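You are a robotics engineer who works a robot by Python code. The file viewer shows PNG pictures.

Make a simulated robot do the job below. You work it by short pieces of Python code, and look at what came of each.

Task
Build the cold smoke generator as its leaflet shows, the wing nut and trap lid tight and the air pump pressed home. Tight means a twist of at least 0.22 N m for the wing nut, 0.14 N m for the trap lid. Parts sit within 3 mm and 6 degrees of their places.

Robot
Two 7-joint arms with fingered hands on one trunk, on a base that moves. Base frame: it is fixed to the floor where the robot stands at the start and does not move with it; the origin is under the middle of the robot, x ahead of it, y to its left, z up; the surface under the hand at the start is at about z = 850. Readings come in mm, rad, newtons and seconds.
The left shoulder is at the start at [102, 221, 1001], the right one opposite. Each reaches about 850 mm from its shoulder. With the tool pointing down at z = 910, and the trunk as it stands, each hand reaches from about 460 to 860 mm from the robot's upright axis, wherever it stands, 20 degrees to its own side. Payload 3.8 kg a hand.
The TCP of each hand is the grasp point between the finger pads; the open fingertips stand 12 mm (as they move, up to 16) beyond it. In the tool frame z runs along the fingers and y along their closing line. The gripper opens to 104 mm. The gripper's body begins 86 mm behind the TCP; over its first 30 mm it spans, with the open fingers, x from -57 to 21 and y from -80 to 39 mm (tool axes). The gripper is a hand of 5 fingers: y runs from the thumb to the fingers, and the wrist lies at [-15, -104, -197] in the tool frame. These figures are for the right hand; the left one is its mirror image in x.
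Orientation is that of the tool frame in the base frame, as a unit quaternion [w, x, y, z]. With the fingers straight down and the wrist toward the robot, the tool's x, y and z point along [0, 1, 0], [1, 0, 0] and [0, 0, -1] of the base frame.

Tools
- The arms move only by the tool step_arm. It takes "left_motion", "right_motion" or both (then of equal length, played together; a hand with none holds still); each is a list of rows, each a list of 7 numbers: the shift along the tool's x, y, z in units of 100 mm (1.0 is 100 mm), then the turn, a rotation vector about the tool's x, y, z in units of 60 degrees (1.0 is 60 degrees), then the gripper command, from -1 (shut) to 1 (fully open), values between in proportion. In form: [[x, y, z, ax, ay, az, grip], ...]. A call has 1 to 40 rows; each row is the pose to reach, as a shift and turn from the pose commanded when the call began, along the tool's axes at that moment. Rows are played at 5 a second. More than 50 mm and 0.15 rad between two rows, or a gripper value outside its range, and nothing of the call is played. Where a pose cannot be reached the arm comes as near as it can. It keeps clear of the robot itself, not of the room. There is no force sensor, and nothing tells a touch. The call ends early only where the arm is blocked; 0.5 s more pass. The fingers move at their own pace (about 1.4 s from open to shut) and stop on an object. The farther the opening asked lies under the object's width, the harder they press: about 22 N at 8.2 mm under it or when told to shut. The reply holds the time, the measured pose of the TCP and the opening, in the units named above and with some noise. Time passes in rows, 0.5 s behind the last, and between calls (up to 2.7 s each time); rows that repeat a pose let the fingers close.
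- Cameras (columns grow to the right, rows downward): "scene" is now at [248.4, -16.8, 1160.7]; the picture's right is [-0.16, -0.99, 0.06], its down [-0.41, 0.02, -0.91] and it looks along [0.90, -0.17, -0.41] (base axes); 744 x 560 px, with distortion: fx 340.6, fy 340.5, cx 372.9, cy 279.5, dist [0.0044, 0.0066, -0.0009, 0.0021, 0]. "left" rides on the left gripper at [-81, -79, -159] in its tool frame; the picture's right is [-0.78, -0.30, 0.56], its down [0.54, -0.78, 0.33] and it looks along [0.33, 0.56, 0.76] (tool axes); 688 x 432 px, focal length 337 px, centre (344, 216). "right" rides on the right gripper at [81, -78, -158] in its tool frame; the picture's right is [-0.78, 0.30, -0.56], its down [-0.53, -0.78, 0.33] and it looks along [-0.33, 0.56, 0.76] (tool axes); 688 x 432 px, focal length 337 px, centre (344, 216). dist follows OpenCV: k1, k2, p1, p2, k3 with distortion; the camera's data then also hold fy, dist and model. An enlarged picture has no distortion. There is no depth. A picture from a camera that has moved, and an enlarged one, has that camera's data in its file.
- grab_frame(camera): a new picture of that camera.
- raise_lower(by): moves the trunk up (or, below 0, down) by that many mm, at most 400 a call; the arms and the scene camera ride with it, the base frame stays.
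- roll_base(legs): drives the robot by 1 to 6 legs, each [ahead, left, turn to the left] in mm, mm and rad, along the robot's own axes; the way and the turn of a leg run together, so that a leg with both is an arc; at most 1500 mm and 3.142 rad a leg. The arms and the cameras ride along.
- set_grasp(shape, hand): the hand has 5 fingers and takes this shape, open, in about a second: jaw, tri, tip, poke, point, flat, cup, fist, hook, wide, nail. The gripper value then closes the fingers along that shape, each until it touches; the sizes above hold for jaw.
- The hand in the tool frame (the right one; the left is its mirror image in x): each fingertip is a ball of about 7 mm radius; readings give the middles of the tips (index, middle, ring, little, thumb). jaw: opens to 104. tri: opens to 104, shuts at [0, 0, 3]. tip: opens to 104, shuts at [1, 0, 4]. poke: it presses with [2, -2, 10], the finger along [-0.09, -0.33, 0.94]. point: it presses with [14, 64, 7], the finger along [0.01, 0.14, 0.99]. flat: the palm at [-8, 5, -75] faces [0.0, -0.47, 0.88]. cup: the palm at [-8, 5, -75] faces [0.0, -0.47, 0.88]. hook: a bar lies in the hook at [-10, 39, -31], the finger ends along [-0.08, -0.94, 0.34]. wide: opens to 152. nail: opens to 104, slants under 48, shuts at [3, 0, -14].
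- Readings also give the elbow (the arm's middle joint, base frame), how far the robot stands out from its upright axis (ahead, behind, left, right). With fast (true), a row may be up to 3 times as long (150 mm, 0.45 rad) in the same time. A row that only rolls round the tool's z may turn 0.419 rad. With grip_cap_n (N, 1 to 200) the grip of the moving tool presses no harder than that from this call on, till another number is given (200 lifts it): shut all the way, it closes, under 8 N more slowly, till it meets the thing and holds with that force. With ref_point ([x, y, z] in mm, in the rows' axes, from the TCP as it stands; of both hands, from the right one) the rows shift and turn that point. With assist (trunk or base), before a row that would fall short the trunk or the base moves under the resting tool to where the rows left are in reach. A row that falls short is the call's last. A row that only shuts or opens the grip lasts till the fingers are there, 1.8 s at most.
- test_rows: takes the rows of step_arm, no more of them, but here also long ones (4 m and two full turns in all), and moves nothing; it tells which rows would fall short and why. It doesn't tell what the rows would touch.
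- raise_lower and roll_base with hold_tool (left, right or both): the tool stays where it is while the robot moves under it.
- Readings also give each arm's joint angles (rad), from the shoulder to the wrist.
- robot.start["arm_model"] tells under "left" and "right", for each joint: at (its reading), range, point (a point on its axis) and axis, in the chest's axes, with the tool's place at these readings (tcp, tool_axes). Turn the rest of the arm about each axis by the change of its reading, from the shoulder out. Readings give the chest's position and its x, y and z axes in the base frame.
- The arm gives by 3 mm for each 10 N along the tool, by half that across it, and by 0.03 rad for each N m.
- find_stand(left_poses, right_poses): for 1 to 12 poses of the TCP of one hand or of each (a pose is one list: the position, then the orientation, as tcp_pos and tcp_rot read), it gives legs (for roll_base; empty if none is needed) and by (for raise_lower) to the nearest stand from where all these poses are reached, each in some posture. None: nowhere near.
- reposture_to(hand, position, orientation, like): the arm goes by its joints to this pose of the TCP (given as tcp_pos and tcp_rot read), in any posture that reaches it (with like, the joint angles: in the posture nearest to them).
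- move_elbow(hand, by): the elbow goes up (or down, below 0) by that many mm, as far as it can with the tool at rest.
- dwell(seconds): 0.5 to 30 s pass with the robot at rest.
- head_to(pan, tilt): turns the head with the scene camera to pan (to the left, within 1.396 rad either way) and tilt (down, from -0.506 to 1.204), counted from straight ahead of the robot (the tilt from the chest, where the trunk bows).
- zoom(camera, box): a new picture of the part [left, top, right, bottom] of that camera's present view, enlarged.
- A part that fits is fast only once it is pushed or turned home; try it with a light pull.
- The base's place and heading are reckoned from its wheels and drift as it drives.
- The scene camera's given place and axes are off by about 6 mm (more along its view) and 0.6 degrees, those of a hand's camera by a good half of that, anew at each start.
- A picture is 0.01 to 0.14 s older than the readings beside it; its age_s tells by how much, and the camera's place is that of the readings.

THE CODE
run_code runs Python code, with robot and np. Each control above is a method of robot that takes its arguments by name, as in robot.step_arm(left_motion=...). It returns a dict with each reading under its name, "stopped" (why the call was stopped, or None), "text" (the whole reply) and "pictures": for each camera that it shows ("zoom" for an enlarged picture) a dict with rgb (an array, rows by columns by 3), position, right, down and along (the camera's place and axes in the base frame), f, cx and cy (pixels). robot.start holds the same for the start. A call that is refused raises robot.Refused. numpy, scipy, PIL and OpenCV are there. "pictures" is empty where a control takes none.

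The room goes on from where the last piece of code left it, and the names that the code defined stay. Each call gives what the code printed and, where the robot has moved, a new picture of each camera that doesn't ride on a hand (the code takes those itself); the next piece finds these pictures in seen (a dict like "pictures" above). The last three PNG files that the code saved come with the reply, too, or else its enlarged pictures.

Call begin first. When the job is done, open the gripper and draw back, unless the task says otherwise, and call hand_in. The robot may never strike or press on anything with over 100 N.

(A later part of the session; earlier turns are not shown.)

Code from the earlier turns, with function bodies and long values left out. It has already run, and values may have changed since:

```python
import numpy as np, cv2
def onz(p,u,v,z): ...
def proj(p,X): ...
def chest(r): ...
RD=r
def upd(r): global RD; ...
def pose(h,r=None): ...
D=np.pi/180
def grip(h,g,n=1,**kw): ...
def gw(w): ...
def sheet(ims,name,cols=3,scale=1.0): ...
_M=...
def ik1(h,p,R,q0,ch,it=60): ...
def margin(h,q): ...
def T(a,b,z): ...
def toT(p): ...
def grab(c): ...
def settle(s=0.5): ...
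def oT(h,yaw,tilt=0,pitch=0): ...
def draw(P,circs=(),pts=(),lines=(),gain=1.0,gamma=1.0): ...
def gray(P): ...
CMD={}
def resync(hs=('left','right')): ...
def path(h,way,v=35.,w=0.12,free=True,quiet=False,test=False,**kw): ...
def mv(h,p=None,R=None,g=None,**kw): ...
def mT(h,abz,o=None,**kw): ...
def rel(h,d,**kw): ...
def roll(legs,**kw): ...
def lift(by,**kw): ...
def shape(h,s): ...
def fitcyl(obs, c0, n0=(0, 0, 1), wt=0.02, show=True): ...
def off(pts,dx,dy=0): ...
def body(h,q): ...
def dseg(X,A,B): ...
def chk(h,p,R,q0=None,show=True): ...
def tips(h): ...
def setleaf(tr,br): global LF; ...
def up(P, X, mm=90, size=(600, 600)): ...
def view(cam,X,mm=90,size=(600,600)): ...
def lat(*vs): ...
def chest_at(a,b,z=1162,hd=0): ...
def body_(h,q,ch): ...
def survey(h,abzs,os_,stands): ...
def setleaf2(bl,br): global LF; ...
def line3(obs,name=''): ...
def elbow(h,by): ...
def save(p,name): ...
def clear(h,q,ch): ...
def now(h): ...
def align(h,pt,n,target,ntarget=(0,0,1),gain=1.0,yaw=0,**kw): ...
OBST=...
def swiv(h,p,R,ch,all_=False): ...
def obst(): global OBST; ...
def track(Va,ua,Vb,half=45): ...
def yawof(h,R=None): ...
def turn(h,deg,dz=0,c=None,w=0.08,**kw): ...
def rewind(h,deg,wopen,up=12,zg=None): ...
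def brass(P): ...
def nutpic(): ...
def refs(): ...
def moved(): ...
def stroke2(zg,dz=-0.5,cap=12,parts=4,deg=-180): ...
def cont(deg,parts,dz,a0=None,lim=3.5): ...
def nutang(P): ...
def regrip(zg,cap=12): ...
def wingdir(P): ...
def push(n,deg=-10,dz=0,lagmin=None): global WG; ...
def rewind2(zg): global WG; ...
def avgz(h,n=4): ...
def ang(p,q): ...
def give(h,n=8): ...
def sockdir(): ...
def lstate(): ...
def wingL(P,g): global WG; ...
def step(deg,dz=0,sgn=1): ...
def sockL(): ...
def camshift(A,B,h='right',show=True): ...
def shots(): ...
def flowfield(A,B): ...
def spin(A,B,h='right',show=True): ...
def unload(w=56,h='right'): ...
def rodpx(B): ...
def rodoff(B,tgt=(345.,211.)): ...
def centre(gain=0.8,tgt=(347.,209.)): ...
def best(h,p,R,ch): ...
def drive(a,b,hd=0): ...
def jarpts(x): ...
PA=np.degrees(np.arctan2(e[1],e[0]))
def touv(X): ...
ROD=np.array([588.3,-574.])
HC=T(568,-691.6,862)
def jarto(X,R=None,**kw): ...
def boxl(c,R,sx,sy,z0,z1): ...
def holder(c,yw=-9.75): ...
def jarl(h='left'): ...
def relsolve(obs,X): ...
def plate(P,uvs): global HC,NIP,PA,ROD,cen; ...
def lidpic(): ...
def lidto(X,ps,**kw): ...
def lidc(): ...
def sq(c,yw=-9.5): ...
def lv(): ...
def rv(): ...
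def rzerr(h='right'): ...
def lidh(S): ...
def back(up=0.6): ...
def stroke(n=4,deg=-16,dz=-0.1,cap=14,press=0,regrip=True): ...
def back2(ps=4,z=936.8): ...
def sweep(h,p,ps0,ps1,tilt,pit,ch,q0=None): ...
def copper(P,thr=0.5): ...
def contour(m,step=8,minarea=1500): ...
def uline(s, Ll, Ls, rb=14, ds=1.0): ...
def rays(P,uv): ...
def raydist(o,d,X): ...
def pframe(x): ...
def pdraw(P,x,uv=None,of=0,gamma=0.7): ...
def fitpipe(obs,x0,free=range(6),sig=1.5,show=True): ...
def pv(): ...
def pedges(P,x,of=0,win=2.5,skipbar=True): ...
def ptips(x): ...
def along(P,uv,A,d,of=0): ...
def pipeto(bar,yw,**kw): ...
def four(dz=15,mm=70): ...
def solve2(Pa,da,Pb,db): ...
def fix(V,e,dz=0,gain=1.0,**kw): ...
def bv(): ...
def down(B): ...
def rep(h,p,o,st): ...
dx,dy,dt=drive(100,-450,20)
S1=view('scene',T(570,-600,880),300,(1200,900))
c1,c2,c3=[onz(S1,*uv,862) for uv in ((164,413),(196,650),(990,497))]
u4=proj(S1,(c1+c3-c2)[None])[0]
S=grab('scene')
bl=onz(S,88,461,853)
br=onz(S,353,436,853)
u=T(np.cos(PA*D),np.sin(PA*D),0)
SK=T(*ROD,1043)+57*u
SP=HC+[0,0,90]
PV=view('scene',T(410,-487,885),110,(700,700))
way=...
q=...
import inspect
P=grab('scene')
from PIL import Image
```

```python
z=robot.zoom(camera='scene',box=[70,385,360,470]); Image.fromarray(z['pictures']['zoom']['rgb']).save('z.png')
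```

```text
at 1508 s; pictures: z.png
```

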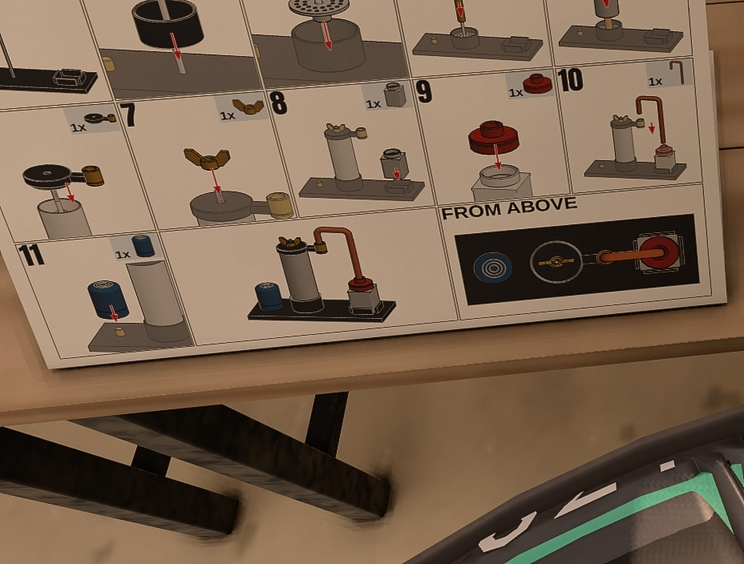

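```python
print(RD['right_joint angles'], _M['right']['rg'])
ch=chest(RD)
def track(h,way,ch,q0,step=25,verbose=True):
    q=np.array(q0,float);out=[]
    for i in range(len(way)-1):
        A=np.array(way[i],float);B=np.array(way[i+1],float)
        n=int(max(1,np.ceil(np.linalg.norm((B-A)[:3])/step),np.ceil(np.abs((B-A)[3:]).max()/8)))
        worst=(999,);wm=9;okk=True
        for k in range(1,n+1):
            X=A+(B-A)*k/n
            q,ok=ik1(h,T(*X[:3]),oT(h,*X[3:]),q,ch,40)
            dl,ob=clear(h,q,ch);okk&=ok
            c=min(dl,ob)
            if c[0]<worst[0]: worst=c
            wm=min(wm,margin(h,q).min())
        if verbose: print(way[i+1],'ok',okk,'m %.2f'%wm,'worst',worst,'end',dl,ob,q.round(2))
        out.append((okk,wm,worst))
    return out,q
q0=RD['right_joint angles']
for st in [None,(40,-449,1332,20),(40,-500,1332,20),(20,-449,1332,20)]:
    print('stand',st)
    c=ch if st is None else chest_at(*st)
    track('right',[(581,-390,1320,30),(520,-520,1280,30),(450,-510,1150,20),(425,-500,1000,15),(410,-485,940,15),(410,-485,895,15),(425,-500,1000,15),(470,-520,1150,30),(520,-520,1200,90),(590,-495,1150,165),(600,-496,1000,168),(600,-496,907,168)],c,q0)
```

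```text
[1.408, 0.63, -0.801, 1.908, 1.072, -1.854, 0.806] [[-1.152  2.967]
 [-0.401  2.566]
 [-2.566  2.566]
 [ 0.035  2.513]
 [-2.862  2.862]
 [-2.007  2.007]
 [-3.002  3.002]]
stand None
(520, -520, 1280, 30) ok True m 0.15 worst (168, 'tips') end (169, 'tips') (218, 'tips', 'bar') [ 1.07  1.16 -0.47  2.35  1.35 -1.73  0.79]
(450, -510, 1150, 20) ok False m 0.01 worst (59, 'tips') end (59, 'tips') (128, 'tips', 'nut') [ 0.81  1.06 -0.66  2.5   1.03 -1.81  1.11]
(425, -500, 1000, 15) ok False m 0.01 worst (31, 'palm') end (36, 'palm') (74, 'palm', 'tube') [-0.28  0.39 -0.38  2.5  -0.13 -1.62  0.6 ]
(410, -485, 940, 15) ok False m 0.01 worst (35, 'palm') end (35, 'palm') (97, 'palm', 'tube') [-0.55  0.33 -0.38  2.47 -0.3  -1.3   0.6 ]
(410, -485, 895, 15) ok True m 0.10 worst (36, 'palm') end (38, 'palm') (97, 'palm', 'tube') [-0.57  0.34 -0.38  2.35 -0.32 -1.16  0.65]
(425, -500, 1000, 15) ok False m 0.01 worst (36, 'palm') end (36, 'palm') (74, 'palm', 'tube') [-0.42 -0.04 -0.27  2.5  -0.34 -1.52  0.2 ]
(470, -520, 1150, 30) ok False m 0.01 worst (35, 'palm') end (67, 'tips') (97, 'tips', 'nut') [ 0.18 -0.39  0.02  2.5  -0.33 -2.   -0.49]
(520, -520, 1200, 90) ok False m 0.01 worst (51, 'tips', 'bar') end (91, 'tips') (136, 'tips', 'bar') [ 0.53  0.59  0.06  2.13  1.4  -2.   -0.44]
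(590, -495, 1150, 165) ok True m 0.01 worst (79, 'tips') end (87, 'tips') (100, 'tips', 'nut') [ 1.34  0.74 -1.14  1.32  1.97 -2.   -1.8 ]
(600, -496, 1000, 168) ok True m 0.04 worst (32, 'palm', 'nut') end (81, 'palm') (32, 'palm', 'nut') [ 1.15  0.65 -1.25  1.14  1.8  -1.82 -2.09]
(600, -496, 907, 168) ok True m 0.22 worst (21, 'palm', 'tube') end (119, 'palm') (21, 'palm', 'tube') [ 1.06  0.53 -1.31  0.91  1.73 -1.7  -2.26]
stand (40, -449, 1332, 20)
(520, -520, 1280, 30) ok True m 0.24 worst (168, 'tips') end (169, 'tips') (218, 'tips', 'bar') [ 1.12  1.1  -0.57  2.15  1.27 -1.68  0.66]
(450, -510, 1150, 20) ok False m 0.01 worst (70, 'tips') end (70, 'tips') (137, 'tips', 'nut') [ 0.8   1.24 -0.7   2.5   0.95 -1.54  1.09]
(425, -500, 1000, 15) ok False m 0.01 worst (51, 'palm') end (51, 'palm') (88, 'palm', 'tube') [ 0.41  1.14 -0.93  2.46  0.33 -1.4   1.3 ]
(410, -485, 940, 15) ok True m 0.09 worst (35, 'palm') end (35, 'palm') (97, 'palm', 'tube') [ 0.33  1.03 -1.04  2.35  0.13 -1.34  1.34]
(410, -485, 895, 15) ok True m 0.22 worst (36, 'palm') end (38, 'palm') (97, 'palm', 'tube') [ 0.29  0.99 -1.09  2.23  0.03 -1.25  1.37]
(425, -500, 1000, 15) ok True m 0.05 worst (40, 'palm') end (51, 'palm') (88, 'palm', 'tube') [ 0.41  1.14 -0.93  2.46  0.33 -1.4   1.3 ]
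(470, -520, 1150, 30) ok False m 0.01 worst (53, 'palm') end (76, 'tips') (125, 'tips', 'nut') [ 0.71  1.36 -0.61  2.45  1.06 -1.31  0.85]
(520, -520, 1200, 90) ok True m 0.11 worst (74, 'tips') end (91, 'tips') (136, 'tips', 'bar') [ 0.9   1.12 -0.57  1.89  1.77 -1.47 -0.57]
(590, -495, 1150, 165) ok True m 0.01 worst (79, 'tips') end (87, 'tips') (100, 'tips', 'nut') [ 1.55  0.57 -1.44  0.9   2.04 -2.   -2.07]
(600, -496, 1000, 168) ok True m 0.04 worst (32, 'palm', 'nut') end (81, 'palm') (32, 'palm', 'nut') [ 1.34  0.4  -1.53  0.59  1.93 -1.84 -2.38]
(600, -496, 907, 168) ok False m 0.19 worst (11, 'palm', 'tube') end (103, 'palm') (11, 'palm', 'tube') [ 1.21  0.33 -1.53  0.44  1.89 -1.72 -2.5 ]
stand (40, -500, 1332, 20)
(520, -520, 1280, 30) ok True m 0.24 worst (168, 'tips') end (169, 'tips') (218, 'tips', 'bar') [ 1.22  0.92 -0.68  2.1   1.16 -1.75  0.73]
(450, -510, 1150, 20) ok True m 0.07 worst (71, 'tips') end (71, 'tips') (139, 'tips', 'nut') [ 0.93  1.   -0.86  2.44  0.83 -1.69  1.15]
(425, -500, 1000, 15) ok True m 0.06 worst (51, 'palm') end (51, 'palm') (88, 'palm', 'tube') [ 0.65  0.96 -1.15  2.37  0.33 -1.51  1.35]
(410, -485, 940, 15) ok True m 0.18 worst (35, 'palm') end (35, 'palm') (97, 'palm', 'tube') [ 0.58  0.87 -1.26  2.25  0.15 -1.44  1.41]
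(410, -485, 895, 15) ok True m 0.31 worst (36, 'palm') end (38, 'palm') (97, 'palm', 'tube') [ 0.53  0.84 -1.31  2.14  0.07 -1.35  1.45]
(425, -500, 1000, 15) ok True m 0.14 worst (40, 'palm') end (51, 'palm') (88, 'palm', 'tube') [ 0.66  0.96 -1.16  2.37  0.33 -1.51  1.36]
(470, -520, 1150, 30) ok True m 0.08 worst (53, 'palm') end (76, 'tips') (125, 'tips', 'nut') [ 0.94  1.13 -0.85  2.39  0.96 -1.46  0.93]
(520, -520, 1200, 90) ok True m 0.16 worst (74, 'tips') end (91, 'tips') (136, 'tips', 'bar') [ 1.07  1.01 -0.75  1.86  1.71 -1.42 -0.48]
(590, -495, 1150, 165) ok True m 0.01 worst (79, 'tips') end (87, 'tips') (100, 'tips', 'nut') [ 1.54  0.41 -1.41  0.75  2.   -2.   -2.05]
(600, -496, 1000, 168) ok False m 0.03 worst (31, 'palm', 'nut') end (80, 'palm') (31, 'palm', 'nut') [ 1.36  0.09 -1.51  0.14  1.87 -1.89 -2.51]
(600, -496, 907, 168) ok False m 0.03 worst (4, 'palm', 'tube') end (97, 'palm') (4, 'palm', 'tube') [ 1.23  0.05 -1.48  0.06  1.81 -1.76 -2.59]
stand (20, -449, 1332, 20)
(520, -520, 1280, 30) ok True m 0.27 worst (168, 'tips') end (169, 'tips') (218, 'tips', 'bar') [ 1.14  1.07 -0.6   2.08  1.24 -1.67  0.61]
(450, -510, 1150, 20) ok True m 0.05 worst (71, 'tips') end (71, 'tips') (139, 'tips', 'nut') [ 0.81  1.24 -0.72  2.46  0.94 -1.5   1.05]
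(425, -500, 1000, 15) ok True m 0.04 worst (51, 'palm') end (51, 'palm') (88, 'palm', 'tube') [ 0.52  1.16 -1.    2.41  0.39 -1.35  1.29]
(410, -485, 940, 15) ok True m 0.14 worst (35, 'palm') end (35, 'palm') (97, 'palm', 'tube') [ 0.44  1.05 -1.1   2.3   0.19 -1.31  1.35]
(410, -485, 895, 15) ok True m 0.27 worst (36, 'palm') end (38, 'palm') (97, 'palm', 'tube') [ 0.39  1.   -1.15  2.19  0.09 -1.22  1.38]
(425, -500, 1000, 15) ok True m 0.11 worst (40, 'palm') end (51, 'palm') (88, 'palm', 'tube') [ 0.52  1.16 -1.    2.41  0.39 -1.35  1.29]
(470, -520, 1150, 30) ok True m 0.07 worst (53, 'palm') end (76, 'tips') (125, 'tips', 'nut') [ 0.81  1.35 -0.72  2.38  1.07 -1.29  0.81]
(520, -520, 1200, 90) ok True m 0.18 worst (74, 'tips') end (91, 'tips') (136, 'tips', 'bar') [ 1.    1.1  -0.66  1.8   1.78 -1.47 -0.61]
(590, -495, 1150, 165) ok True m 0.01 worst (79, 'tips') end (87, 'tips') (100, 'tips', 'nut') [ 1.63  0.47 -1.64  0.68  2.14 -2.   -2.2 ]
(600, -496, 1000, 168) ok False m 0.03 worst (31, 'tips', 'tube') end (75, 'palm') (31, 'tips', 'tube') [ 1.38  0.16 -1.7   0.12  2.04 -1.91 -2.61]
(600, -496, 907, 168) ok False m 0.04 worst (6, 'palm', 'tube') end (90, 'palm') (6, 'palm', 'tube') [ 1.24  0.14 -1.66  0.08  2.   -1.78 -2.67]
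at 1508 s; pictures: none, as the robot has not moved
```

```python
print(RD['robot x, y, heading'])
lg=drive(35,-505,20);print(lg)
r=roll([list(lg)])
print(RD['robot x, y, heading'],toT(np.r_[RD['robot x, y, heading'][:2],0]))
print(toT(pose('right')[0]),toT(pose('left')[0]))
P=grab('scene')
im=draw(P,circs=[(T(410.3,-484.7,850),22),(T(410.3,-484.7,910),22),(T(*NIP[:2],874),6),(T(*ROD,1032),29)])
print(type(im))
sheet([im],'s0.png',1,2.0)
```

```text
[231.7, -396.0, 0.663]
(np.float64(-77.2212014464558), np.float64(-32.22709977864254), 0.003065850398865866)
robot T [  45.195 -500.316    0.669] [603.0, 384.0, 362.0, 455.0]
[198.9, -461.3, 0.669] [  45.195 -500.316    0.   ]
[ 516.544 -448.46  1321.2  ] [ 485.11  -201.981 1347.8  ]
<class 'numpy.ndarray'>
at 1509 s; pictures: scene, s0.png
```

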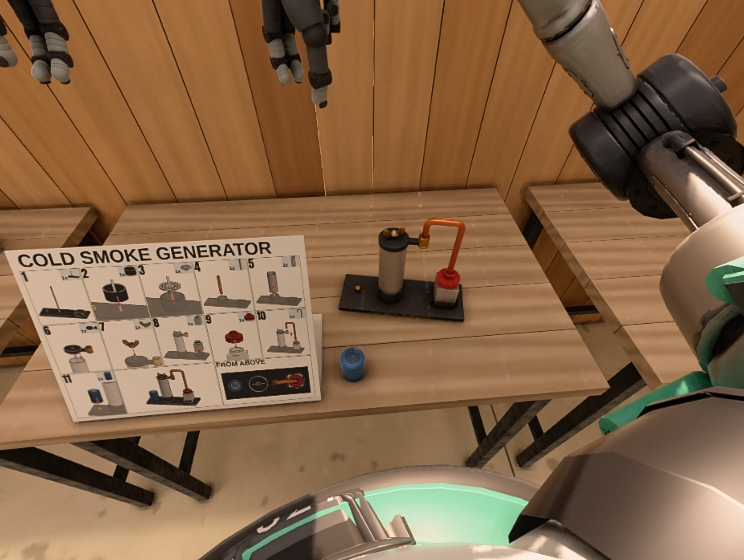

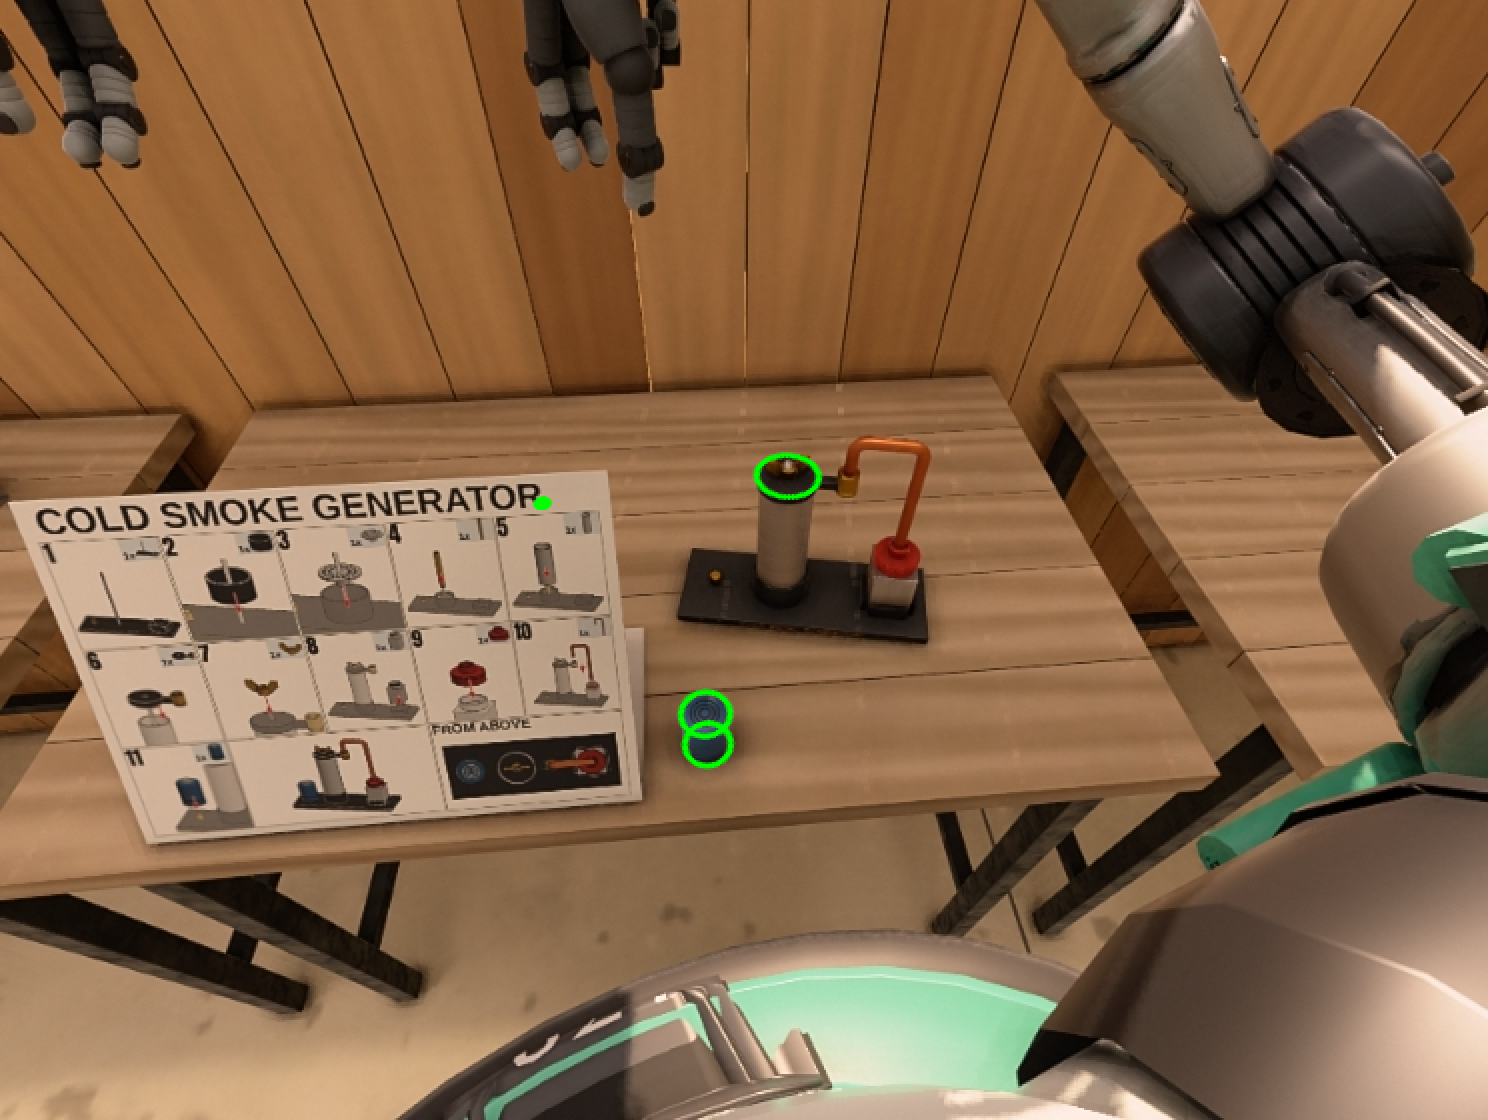

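```python
r=upd(robot.dwell(seconds=1.0))
print(toT(np.r_[RD['robot x, y, heading'][:2],0]),RD['robot x, y, heading'][2],toT(pose('right')[0]),toT(pose('left')[0]),toT(CMD['right'][0]), toT(NIP))
resync('right');resync('left')
p=toT(pose('right')[0]);print(p,yawof('right') if True else 0)
track('right',[(*p,30),(510,-520,1280,30),(465,-520,1150,22),(425,-505,1000,15),(410,-487,940,15),(410,-485,895,15)],chest(RD),RD['right_joint angles'])
```

```text
[  42.417 -501.405    0.   ] 0.668 [ 521.109 -444.17  1319.2  ] [ 491.094 -196.893 1346.1  ] [ 516.544 -448.46  1321.2  ] [ 599.463 -496.15   862.   ]
[ 521.109 -444.17  1319.2  ] 29.745602546446534
(510, -520, 1280, 30) ok True m 0.17 worst (166, 'tips') end (166, 'tips') (220, 'tips', 'bar') [ 1.21  0.92 -0.67  2.14  1.17 -1.77  0.77]
(465, -520, 1150, 22) ok True m 0.10 worst (79, 'tips') end (79, 'tips') (126, 'tips', 'nut') [ 0.9   1.05 -0.81  2.42  0.86 -1.62  1.07]
(425, -505, 1000, 15) ok True m 0.07 worst (56, 'palm') end (56, 'palm') (86, 'palm', 'tube') [ 0.62  0.97 -1.12  2.38  0.32 -1.52  1.34]
(410, -487, 940, 15) ok True m 0.17 worst (37, 'palm') end (37, 'palm') (97, 'palm', 'tube') [ 0.54  0.87 -1.23  2.26  0.14 -1.45  1.4 ]
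(410, -485, 895, 15) ok True m 0.31 worst (37, 'palm') end (38, 'palm') (97, 'palm', 'tube') [ 0.5   0.83 -1.28  2.15  0.06 -1.36  1.43]
at 1510 s; pictures: scene
```

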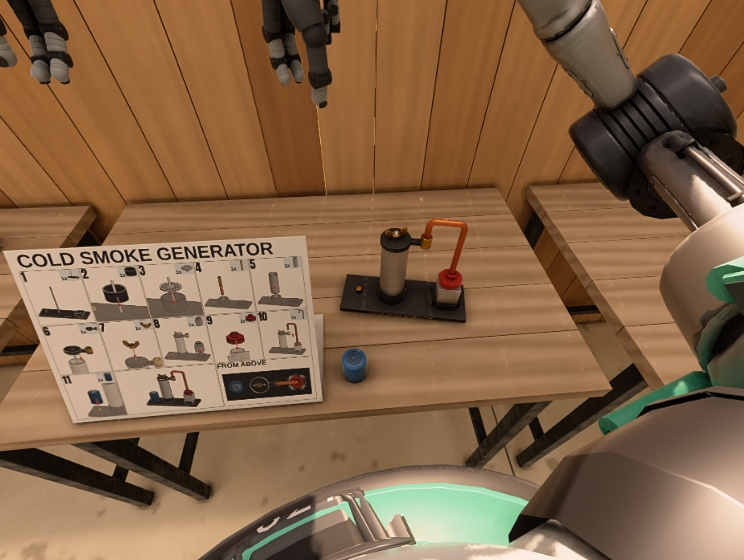

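```python
grip('right',gw(66),grip_cap_n=16)
mT('right',(510,-525,1280),(30,));now('right')
mT('right',(465,-525,1150),(22,));now('right')
P=grab('scene');Q=grab('right')
C=[(T(410.3,-484.7,850),22),(T(410.3,-484.7,910),22),(NIP+[0,0,12],6),(T(*ROD,1032),29)]
sheet([draw(Q,circs=C)],'s0.png',1,2.0)
```

```text
right w 64.0 [[9.6, 39.7, 4.6], [-8.6, 40.0, 3.4], [-25.1, -7.0, -55.0], [-36.1, -8.6, -62.1], [-0.5, -42.0, 3.5]] [633.7, -259.6, 1318.2]
right T [ 506.9 -525.6 1279.7] err [-3.1 -0.6 -0.3] rerr [ 5. -4. -4.] w 64.0 elb [ 374. -862. 1295.] q [ 1.26  0.98 -0.73  2.15  1.21 -1.72  0.79]
   clear ((168, 'tips'), (217, 'tips', 'bar'))
right T [ 466.5 -525.2 1150.5] err [ 1.5 -0.2  0.5] rerr [1. 4. 3.] w 64.0 elb [ 344. -891. 1257.] q [ 0.96  1.1  -0.87  2.42  0.9  -1.58  1.09]
   clear ((85, 'tips'), (125, 'tips', 'nut'))
at 1513 s; pictures: scene, s0.png
```

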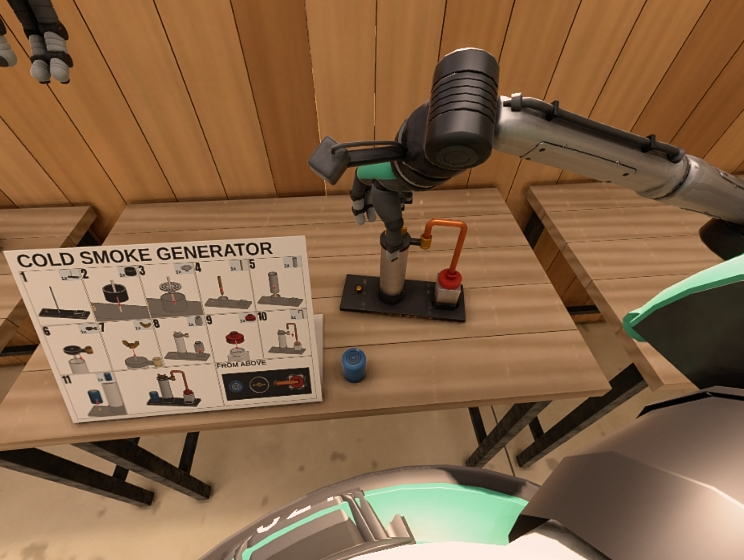

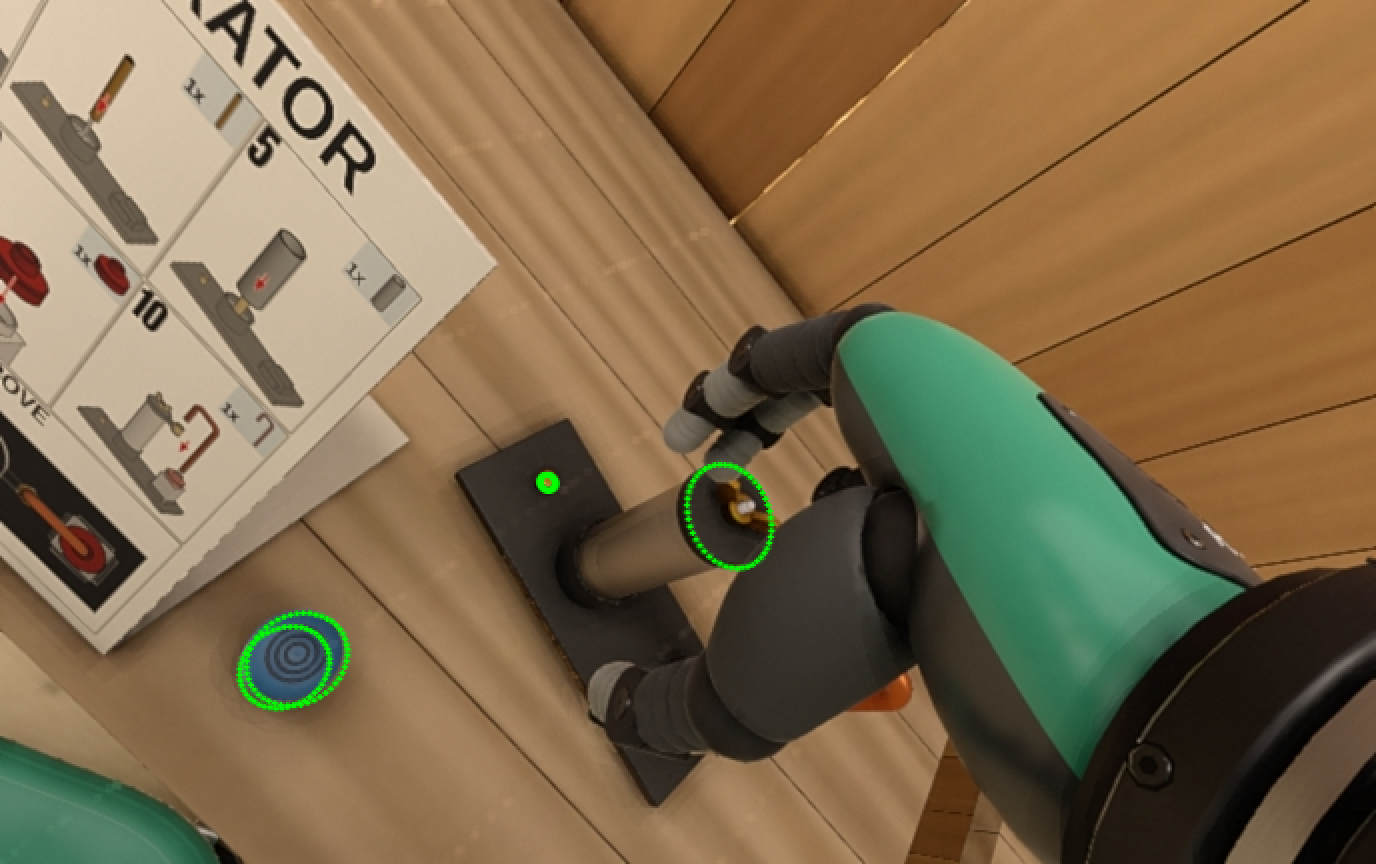

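```python
mT('right',(428,-508,1010),(15,));now('right')
mT('right',(411,-486,957),(15,),v=20);now('right');settle()
X=T(410.3,-484.7,900)
V1=view('right',X,110);V2=view('scene',X,110)
C=[(T(410.3,-484.7,850),22),(T(410.3,-484.7,902),22),(T(410.3,-484.7,910),15)]
sheet([V1['rgb'],V2['rgb'],draw(V1,circs=C),draw(V2,circs=C)],'s0.png',2,1.0)
```

```text
right T [ 429.7 -508.9 1009.3] err [ 1.7 -0.9 -0.7] rerr [-3.  0.  4.] w 64.0 elb [ 324. -879. 1195.] q [ 0.7   1.   -1.16  2.4   0.38 -1.51  1.36]
   clear ((61, 'palm'), (86, 'palm', 'tube'))
right T [ 409.4 -487.4  957.3] err [-1.6 -1.4  0.3] rerr [-1.  1.  4.] w 64.0 elb [ 320. -860. 1170.] q [ 0.64  0.89 -1.28  2.3   0.2  -1.48  1.42]
   clear ((36, 'palm'), (96, 'palm', 'tube'))
at 1516 s; pictures: scene, s0.png
```

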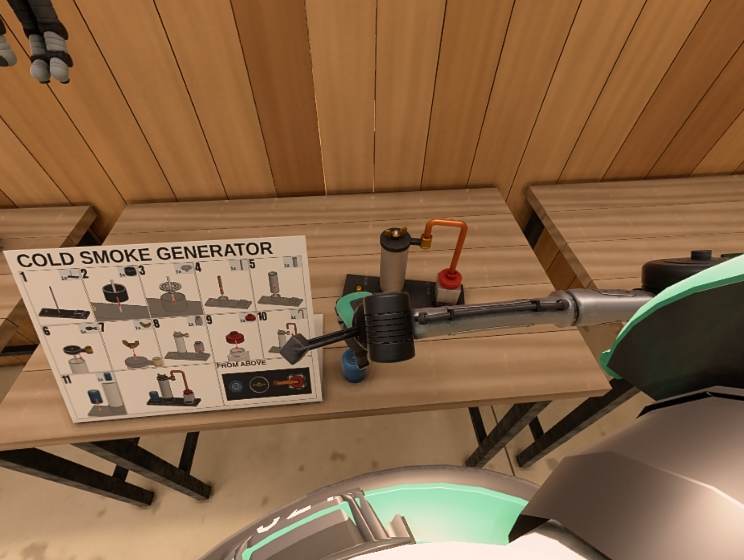

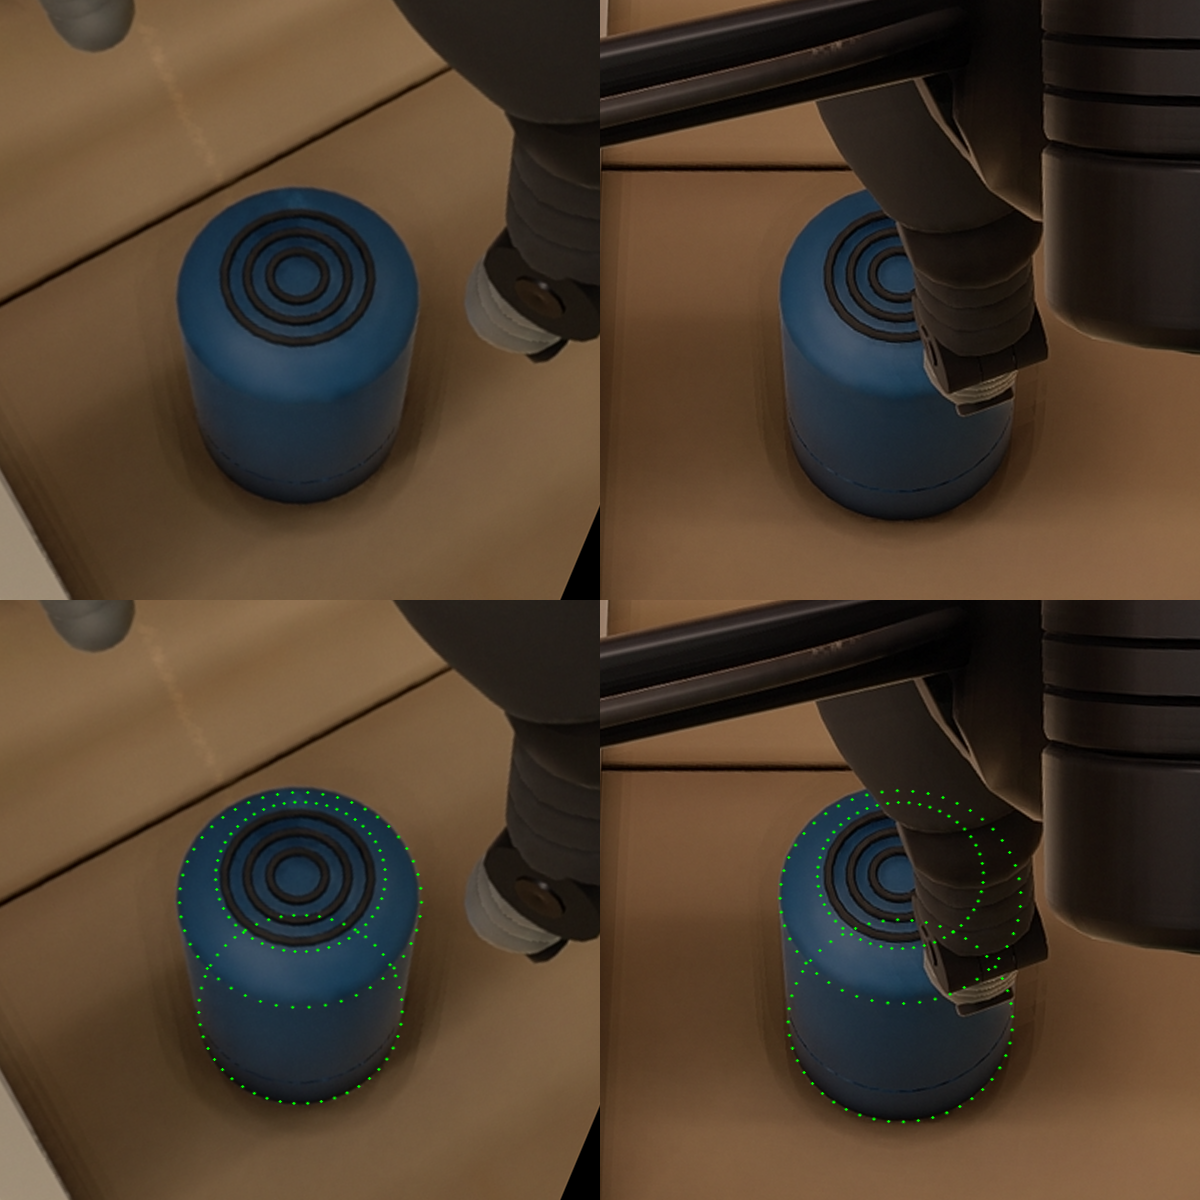

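```python
mT('right',(410.6,-484.4,925),(15,),v=16);settle()
mT('right',(410.6,-484.4,892),(15,),v=12);settle();now('right')
print(toT(pose('right')[0]))
X=T(410.3,-484.7,890)
V1=view('right',X,120)
grip('right',-1,grip_cap_n=16);settle()
print(toT(pose('right')[0]))
V2=view('right',X,120)
sheet([draw(V1,circs=C),draw(V2,circs=C)],'s0.png',2,1.0)
```

```text
right T [ 410.2 -483.6  925.2] err [-0.4  0.8  0.2] rerr [-3.  0. -2.] w 64.0 elb [ 316. -853. 1158.] q [ 0.6   0.86 -1.31  2.22  0.13 -1.43  1.44]
right T [ 411.  -484.9  891.7] err [ 0.4 -0.5 -0.3] rerr [ 0.  0. -2.] w 64.0 elb [ 314. -846. 1151.] q [ 0.57  0.84 -1.35  2.13  0.08 -1.35  1.48]
   clear ((39, 'palm'), (95, 'palm', 'tube'))
[ 410.97  -485.076  891.7  ]
right w 39.2 [[9.1, 25.0, 4.1], [-8.5, 24.1, 4.4], [-25.6, -6.9, -55.8], [-35.3, -7.7, -61.7], [-0.2, -28.8, 3.4]] [541.9, -332.8, 891.7]
[ 410.939 -485.171  891.7  ]
at 1521 s; pictures: scene, s0.png
```

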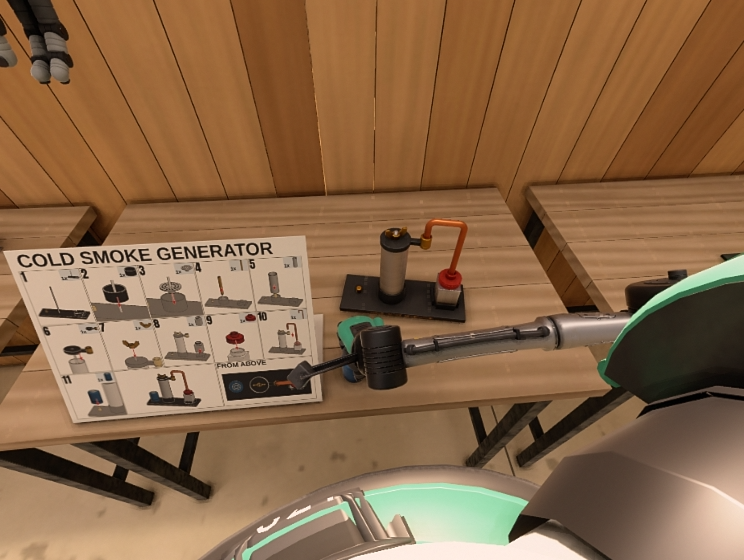

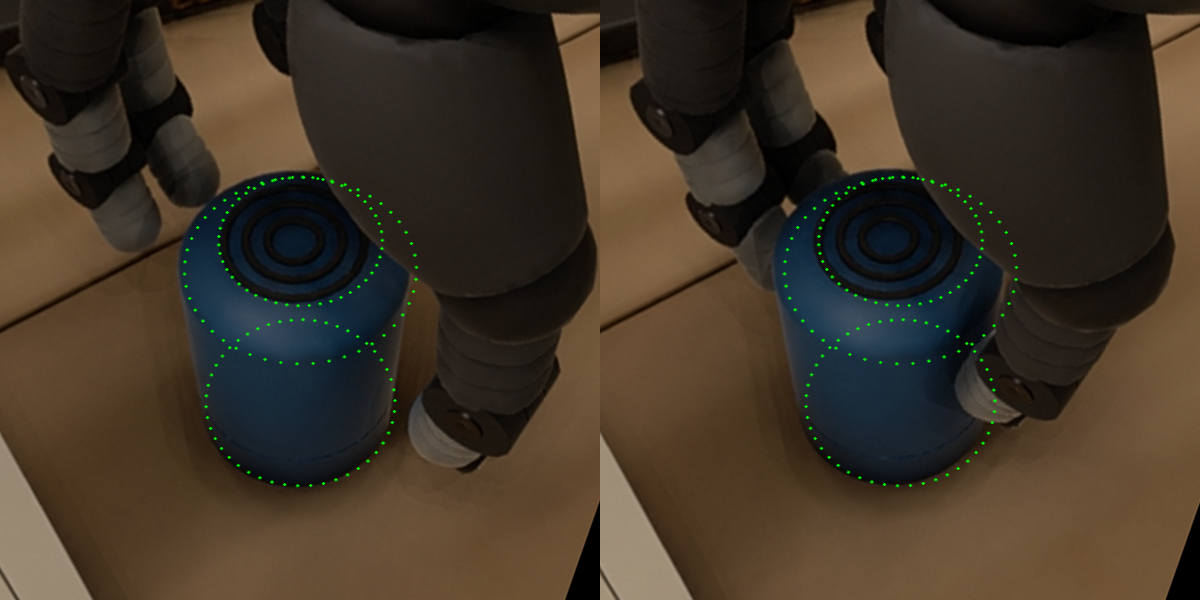

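```python
rel('right',(0,0,12),v=6);settle()
rel('right',(3,-5,30),v=15);settle()
p,R=pose('right')
V1=view('right',p+R@np.array([0,0,8]),120)
def pumpC(off=(0,0,42)):
    p,R=pose('right');b=p+R@np.array(off);n=-R[:,2]
    return [(b,22),(b+n*52,22),(b+n*60,15)]
sheet([V1['rgb'],draw(V1,circs=pumpC())],'s0.png',2,1.0)
```

```text
right T [ 410.7 -485.5  904.5] err [ 0.  -1.   0.6] rerr [-3.  0. -2.] w 37.2 elb [ 314. -852. 1153.] q [ 0.58  0.85 -1.34  2.16  0.09 -1.38  1.47]
right T [ 415.2 -490.2  933.8] err [ 1.5 -0.5 -0.3] rerr [-2.  0. -2.] w 36.5 elb [ 317. -859. 1162.] q [ 0.6   0.88 -1.3   2.24  0.15 -1.43  1.44]
at 1524 s; pictures: scene, s0.png
```

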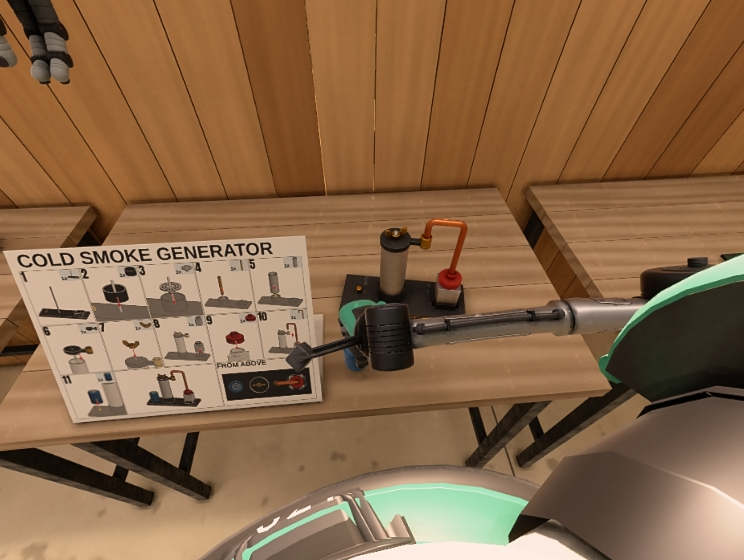

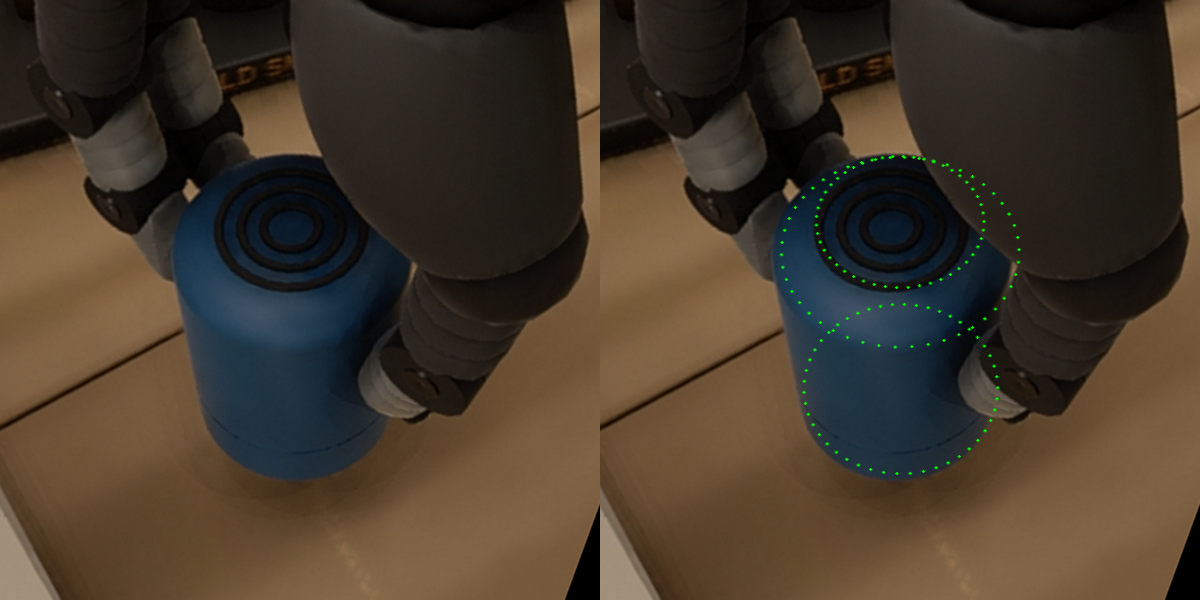

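```python
print([k for k in RD.keys()])
tk=[k for k in RD.keys() if 'right' in k and 'tip' in k][0]
for i in range(4):
    settle(1.0);print(RD['right_gripper_width'],RD[tk])
p,R=pose('right')
V2=view('right',p+R@np.array([0,0,8]),120)
sheet([draw(V1,circs=pumpC()),draw(V2,circs=pumpC())],'s0.png',2,1.0)
```

```text
['stopped', 'text', 'clock', 'left_tcp_pos', 'left_tcp_rot', 'left_gripper_width', 'left_shape', 'left_fingertips', 'left_joint angles', 'left_elbow', 'right_tcp_pos', 'right_tcp_rot', 'right_gripper_width', 'right_shape', 'right_fingertips', 'right_joint angles', 'right_elbow', 'trunk travel left (down, up)', 'robot x, y, heading', 'stands out', 'chest position', 'chest axes', 'head pan, tilt', 'pictures']
36.5 [[9.1, 25.0, 4.1], [-8.6, 24.4, 2.6], [-25.2, -4.2, -65.3], [-37.3, -4.8, -70.7], [-0.3, -27.1, 3.1]]
36.5 [[9.1, 25.0, 4.1], [-8.6, 24.4, 2.6], [-25.2, -4.2, -65.3], [-37.3, -4.8, -70.7], [-0.3, -27.1, 3.1]]
36.5 [[9.1, 25.0, 4.1], [-8.6, 24.4, 2.6], [-25.2, -4.2, -65.3], [-37.3, -4.8, -70.7], [-0.3, -27.1, 3.1]]
36.5 [[9.1, 25.0, 4.1], [-8.6, 24.4, 2.6], [-25.2, -4.2, -65.3], [-37.3, -4.8, -70.7], [-0.3, -27.1, 3.1]]
at 1528 s; pictures: scene, s0.png
```

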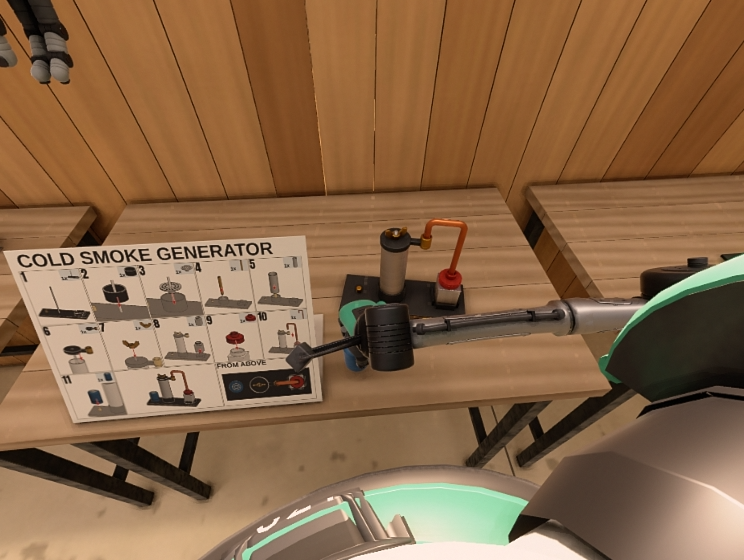

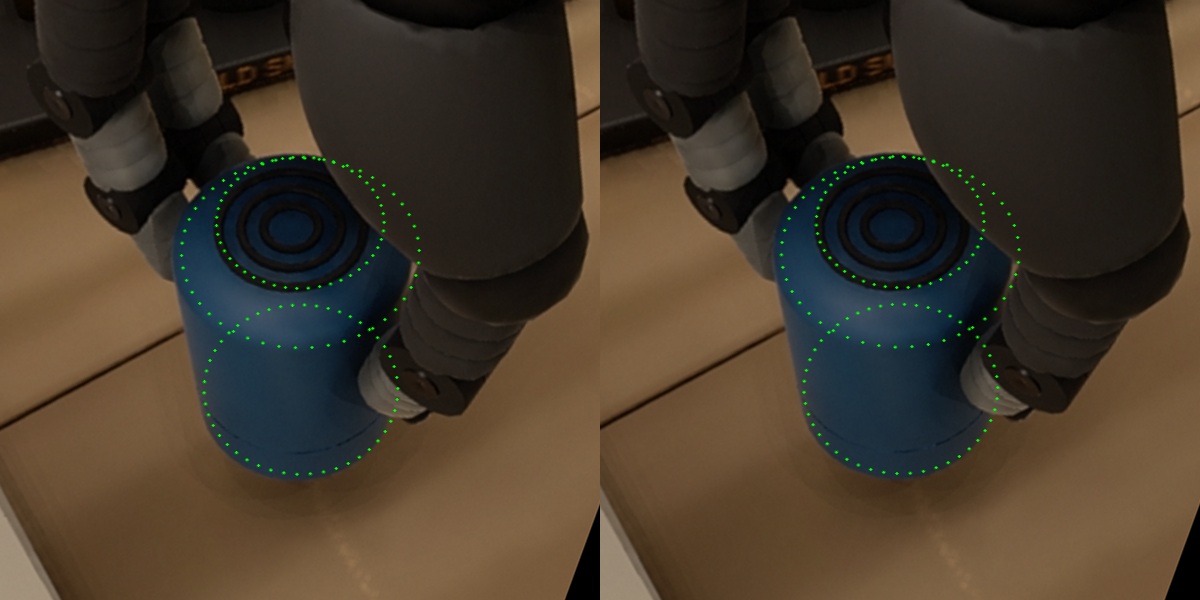

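```python
mT('right',(428,-510,1010),(15,),v=25);now('right')
mT('right',(468,-528,1150),(25,),v=25);now('right')
mT('right',(515,-540,1200),(85,),v=25,w=0.1);now('right')
p,R=pose('right')
V2=view('right',p+R@np.array([0,0,8]),120)
sheet([draw(V2,circs=pumpC())],'s0.png',2,1.0)
q0=RD['right_joint angles']
for st in [(97,-449,1332,20),(100,-430,1332,20),(100,-420,1332,25),(100,-400,1332,20),(100,-449,1300,20),(100,-430,1280,20)]:
    print('stand',st)
    c=chest_at(*st)
    track('right',[(570,-490,1200,85),(600,-490,1170,130),(605,-485,1110,160),(602,-490,1000,168),(600,-496,930,168),(600,-496,900,168)],c,q0)
```

```text
right T [ 428.8 -510.  1011.1] err [0.8 0.  1.1] rerr [-3.  0. -2.] w 36.5 elb [ 326. -880. 1204.] q [ 0.7   1.   -1.17  2.4   0.37 -1.51  1.37]
   clear ((62, 'palm'), (86, 'palm', 'tube'))
right T [ 468.8 -527.3 1150.1] err [0.8 0.7 0.1] rerr [-1. -1.  3.] w 36.5 elb [ 338. -902. 1265.] q [ 0.97  1.14 -0.88  2.41  0.93 -1.51  1.04]
   clear ((85, 'tips'), (124, 'tips', 'nut'))
right T [ 513.8 -539.9 1201. ] err [-1.2  0.1  1. ] rerr [0. 2. 1.] w 36.7 elb [ 348. -896. 1274.] q [ 1.03  1.11 -0.73  1.94  1.72 -1.37 -0.39]
   clear ((105, 'tips'), (133, 'tips', 'bar'))
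stand (97, -449, 1332, 20)
(600, -490, 1170, 130) ok True m 0.21 worst (97, 'tips') end (97, 'tips') (114, 'tips', 'nut') [ 1.14  0.81 -0.81  1.46  1.86 -1.8  -1.25]
(605, -485, 1110, 160) ok True m 0.01 worst (78, 'tips', 'nut') end (79, 'palm') (78, 'tips', 'nut') [ 1.19  0.64 -0.97  1.22  1.79 -2.   -1.8 ]
(602, -490, 1000, 168) ok True m 0.03 worst (37, 'palm', 'nut') end (80, 'palm') (37, 'palm', 'nut') [ 1.07  0.58 -1.07  1.09  1.66 -1.9  -2.09]
(600, -496, 930, 168) ok True m 0.14 worst (21, 'palm', 'tube') end (109, 'palm') (21, 'palm', 'tube') [ 1.    0.53 -1.11  0.95  1.6  -1.8  -2.22]
(600, -496, 900, 168) ok True m 0.23 worst (21, 'palm', 'tube') end (122, 'palm') (21, 'palm', 'tube') [ 0.98  0.48 -1.13  0.85  1.57 -1.75 -2.28]
stand (100, -430, 1332, 20)
(600, -490, 1170, 130) ok True m 0.20 worst (97, 'tips') end (97, 'tips') (114, 'tips', 'nut') [ 1.12  0.86 -0.79  1.49  1.88 -1.81 -1.27]
(605, -485, 1110, 160) ok True m 0.01 worst (78, 'tips', 'nut') end (79, 'palm') (78, 'tips', 'nut') [ 1.17  0.7  -0.97  1.26  1.81 -2.   -1.81]
(602, -490, 1000, 168) ok True m 0.03 worst (37, 'palm', 'nut') end (80, 'palm') (37, 'palm', 'nut') [ 1.05  0.64 -1.07  1.15  1.68 -1.9  -2.09]
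(600, -496, 930, 168) ok True m 0.14 worst (21, 'palm', 'tube') end (109, 'palm') (21, 'palm', 'tube') [ 0.98  0.59 -1.11  1.02  1.62 -1.8  -2.22]
(600, -496, 900, 168) ok True m 0.23 worst (21, 'palm', 'tube') end (122, 'palm') (21, 'palm', 'tube') [ 0.96  0.54 -1.13  0.92  1.59 -1.75 -2.28]
stand (100, -420, 1332, 25)
(600, -490, 1170, 130) ok True m 0.23 worst (97, 'tips') end (97, 'tips') (114, 'tips', 'nut') [ 1.02  1.03 -0.71  1.59  1.94 -1.78 -1.26]
(605, -485, 1110, 160) ok True m 0.01 worst (78, 'tips', 'nut') end (79, 'palm') (78, 'tips', 'nut') [ 1.06  0.86 -0.86  1.39  1.83 -2.   -1.77]
(602, -490, 1000, 168) ok True m 0.03 worst (37, 'palm', 'nut') end (80, 'palm') (37, 'palm', 'nut') [ 0.94  0.8  -0.96  1.28  1.69 -1.89 -2.05]
(600, -496, 930, 168) ok True m 0.15 worst (21, 'palm', 'tube') end (109, 'palm') (21, 'palm', 'tube') [ 0.87  0.75 -1.    1.16  1.62 -1.79 -2.18]
(600, -496, 900, 168) ok True m 0.24 worst (21, 'palm', 'tube') end (122, 'palm') (21, 'palm', 'tube') [ 0.85  0.71 -1.02  1.08  1.59 -1.75 -2.24]
stand (100, -400, 1332, 20)
(600, -490, 1170, 130) ok True m 0.18 worst (97, 'tips') end (97, 'tips') (114, 'tips', 'nut') [ 1.09  0.93 -0.76  1.51  1.91 -1.83 -1.31]
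(605, -485, 1110, 160) ok True m 0.01 worst (78, 'tips', 'nut') end (79, 'palm') (78, 'tips', 'nut') [ 1.17  0.78 -0.99  1.3   1.85 -2.   -1.84]
(602, -490, 1000, 168) ok True m 0.03 worst (37, 'palm', 'nut') end (80, 'palm') (37, 'palm', 'nut') [ 1.05  0.73 -1.09  1.19  1.71 -1.89 -2.12]
(600, -496, 930, 168) ok True m 0.15 worst (21, 'palm', 'tube') end (109, 'palm') (21, 'palm', 'tube') [ 0.97  0.67 -1.13  1.06  1.65 -1.79 -2.25]
(600, -496, 900, 168) ok True m 0.24 worst (21, 'palm', 'tube') end (122, 'palm') (21, 'palm', 'tube') [ 0.95  0.62 -1.15  0.97  1.62 -1.75 -2.31]
stand (100, -449, 1300, 20)
(600, -490, 1170, 130) ok True m 0.16 worst (97, 'tips') end (97, 'tips') (114, 'tips', 'nut') [ 1.2   0.8  -0.78  1.47  1.89 -1.85 -1.19]
(605, -485, 1110, 160) ok True m 0.01 worst (78, 'tips', 'nut') end (79, 'palm') (78, 'tips', 'nut') [ 1.29  0.68 -1.04  1.26  1.89 -2.   -1.75]
(602, -490, 1000, 168) ok True m 0.03 worst (37, 'palm', 'nut') end (80, 'palm') (37, 'palm', 'nut') [ 1.15  0.64 -1.13  1.19  1.76 -1.9  -2.02]
(600, -496, 930, 168) ok True m 0.14 worst (21, 'palm', 'tube') end (109, 'palm') (21, 'palm', 'tube') [ 1.07  0.61 -1.17  1.09  1.7  -1.8  -2.13]
(600, -496, 900, 168) ok True m 0.22 worst (15, 'fore', 'bar') end (122, 'palm') (15, 'fore', 'bar') [ 1.04  0.57 -1.19  1.01  1.67 -1.76 -2.19]
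stand (100, -430, 1280, 20)
(600, -490, 1170, 130) ok True m 0.11 worst (97, 'tips') end (97, 'tips') (114, 'tips', 'nut') [ 1.23  0.84 -0.75  1.48  1.92 -1.9  -1.18]
(605, -485, 1110, 160) ok True m 0.01 worst (78, 'tips', 'nut') end (79, 'palm') (78, 'tips', 'nut') [ 1.37  0.75 -1.11  1.3   1.97 -2.   -1.75]
(602, -490, 1000, 168) ok True m 0.03 worst (37, 'palm', 'nut') end (80, 'palm') (37, 'palm', 'nut') [ 1.22  0.73 -1.19  1.26  1.84 -1.9  -2.01]
(600, -496, 930, 168) ok True m 0.14 worst (21, 'palm', 'tube') end (109, 'palm') (21, 'palm', 'tube') [ 1.13  0.7  -1.24  1.18  1.78 -1.8  -2.11]
(600, -496, 900, 168) ok True m 0.23 worst (12, 'fore', 'bar') end (122, 'palm') (12, 'fore', 'bar') [ 1.1   0.67 -1.26  1.12  1.75 -1.76 -2.17]
at 1535 s; pictures: scene, s0.png
```

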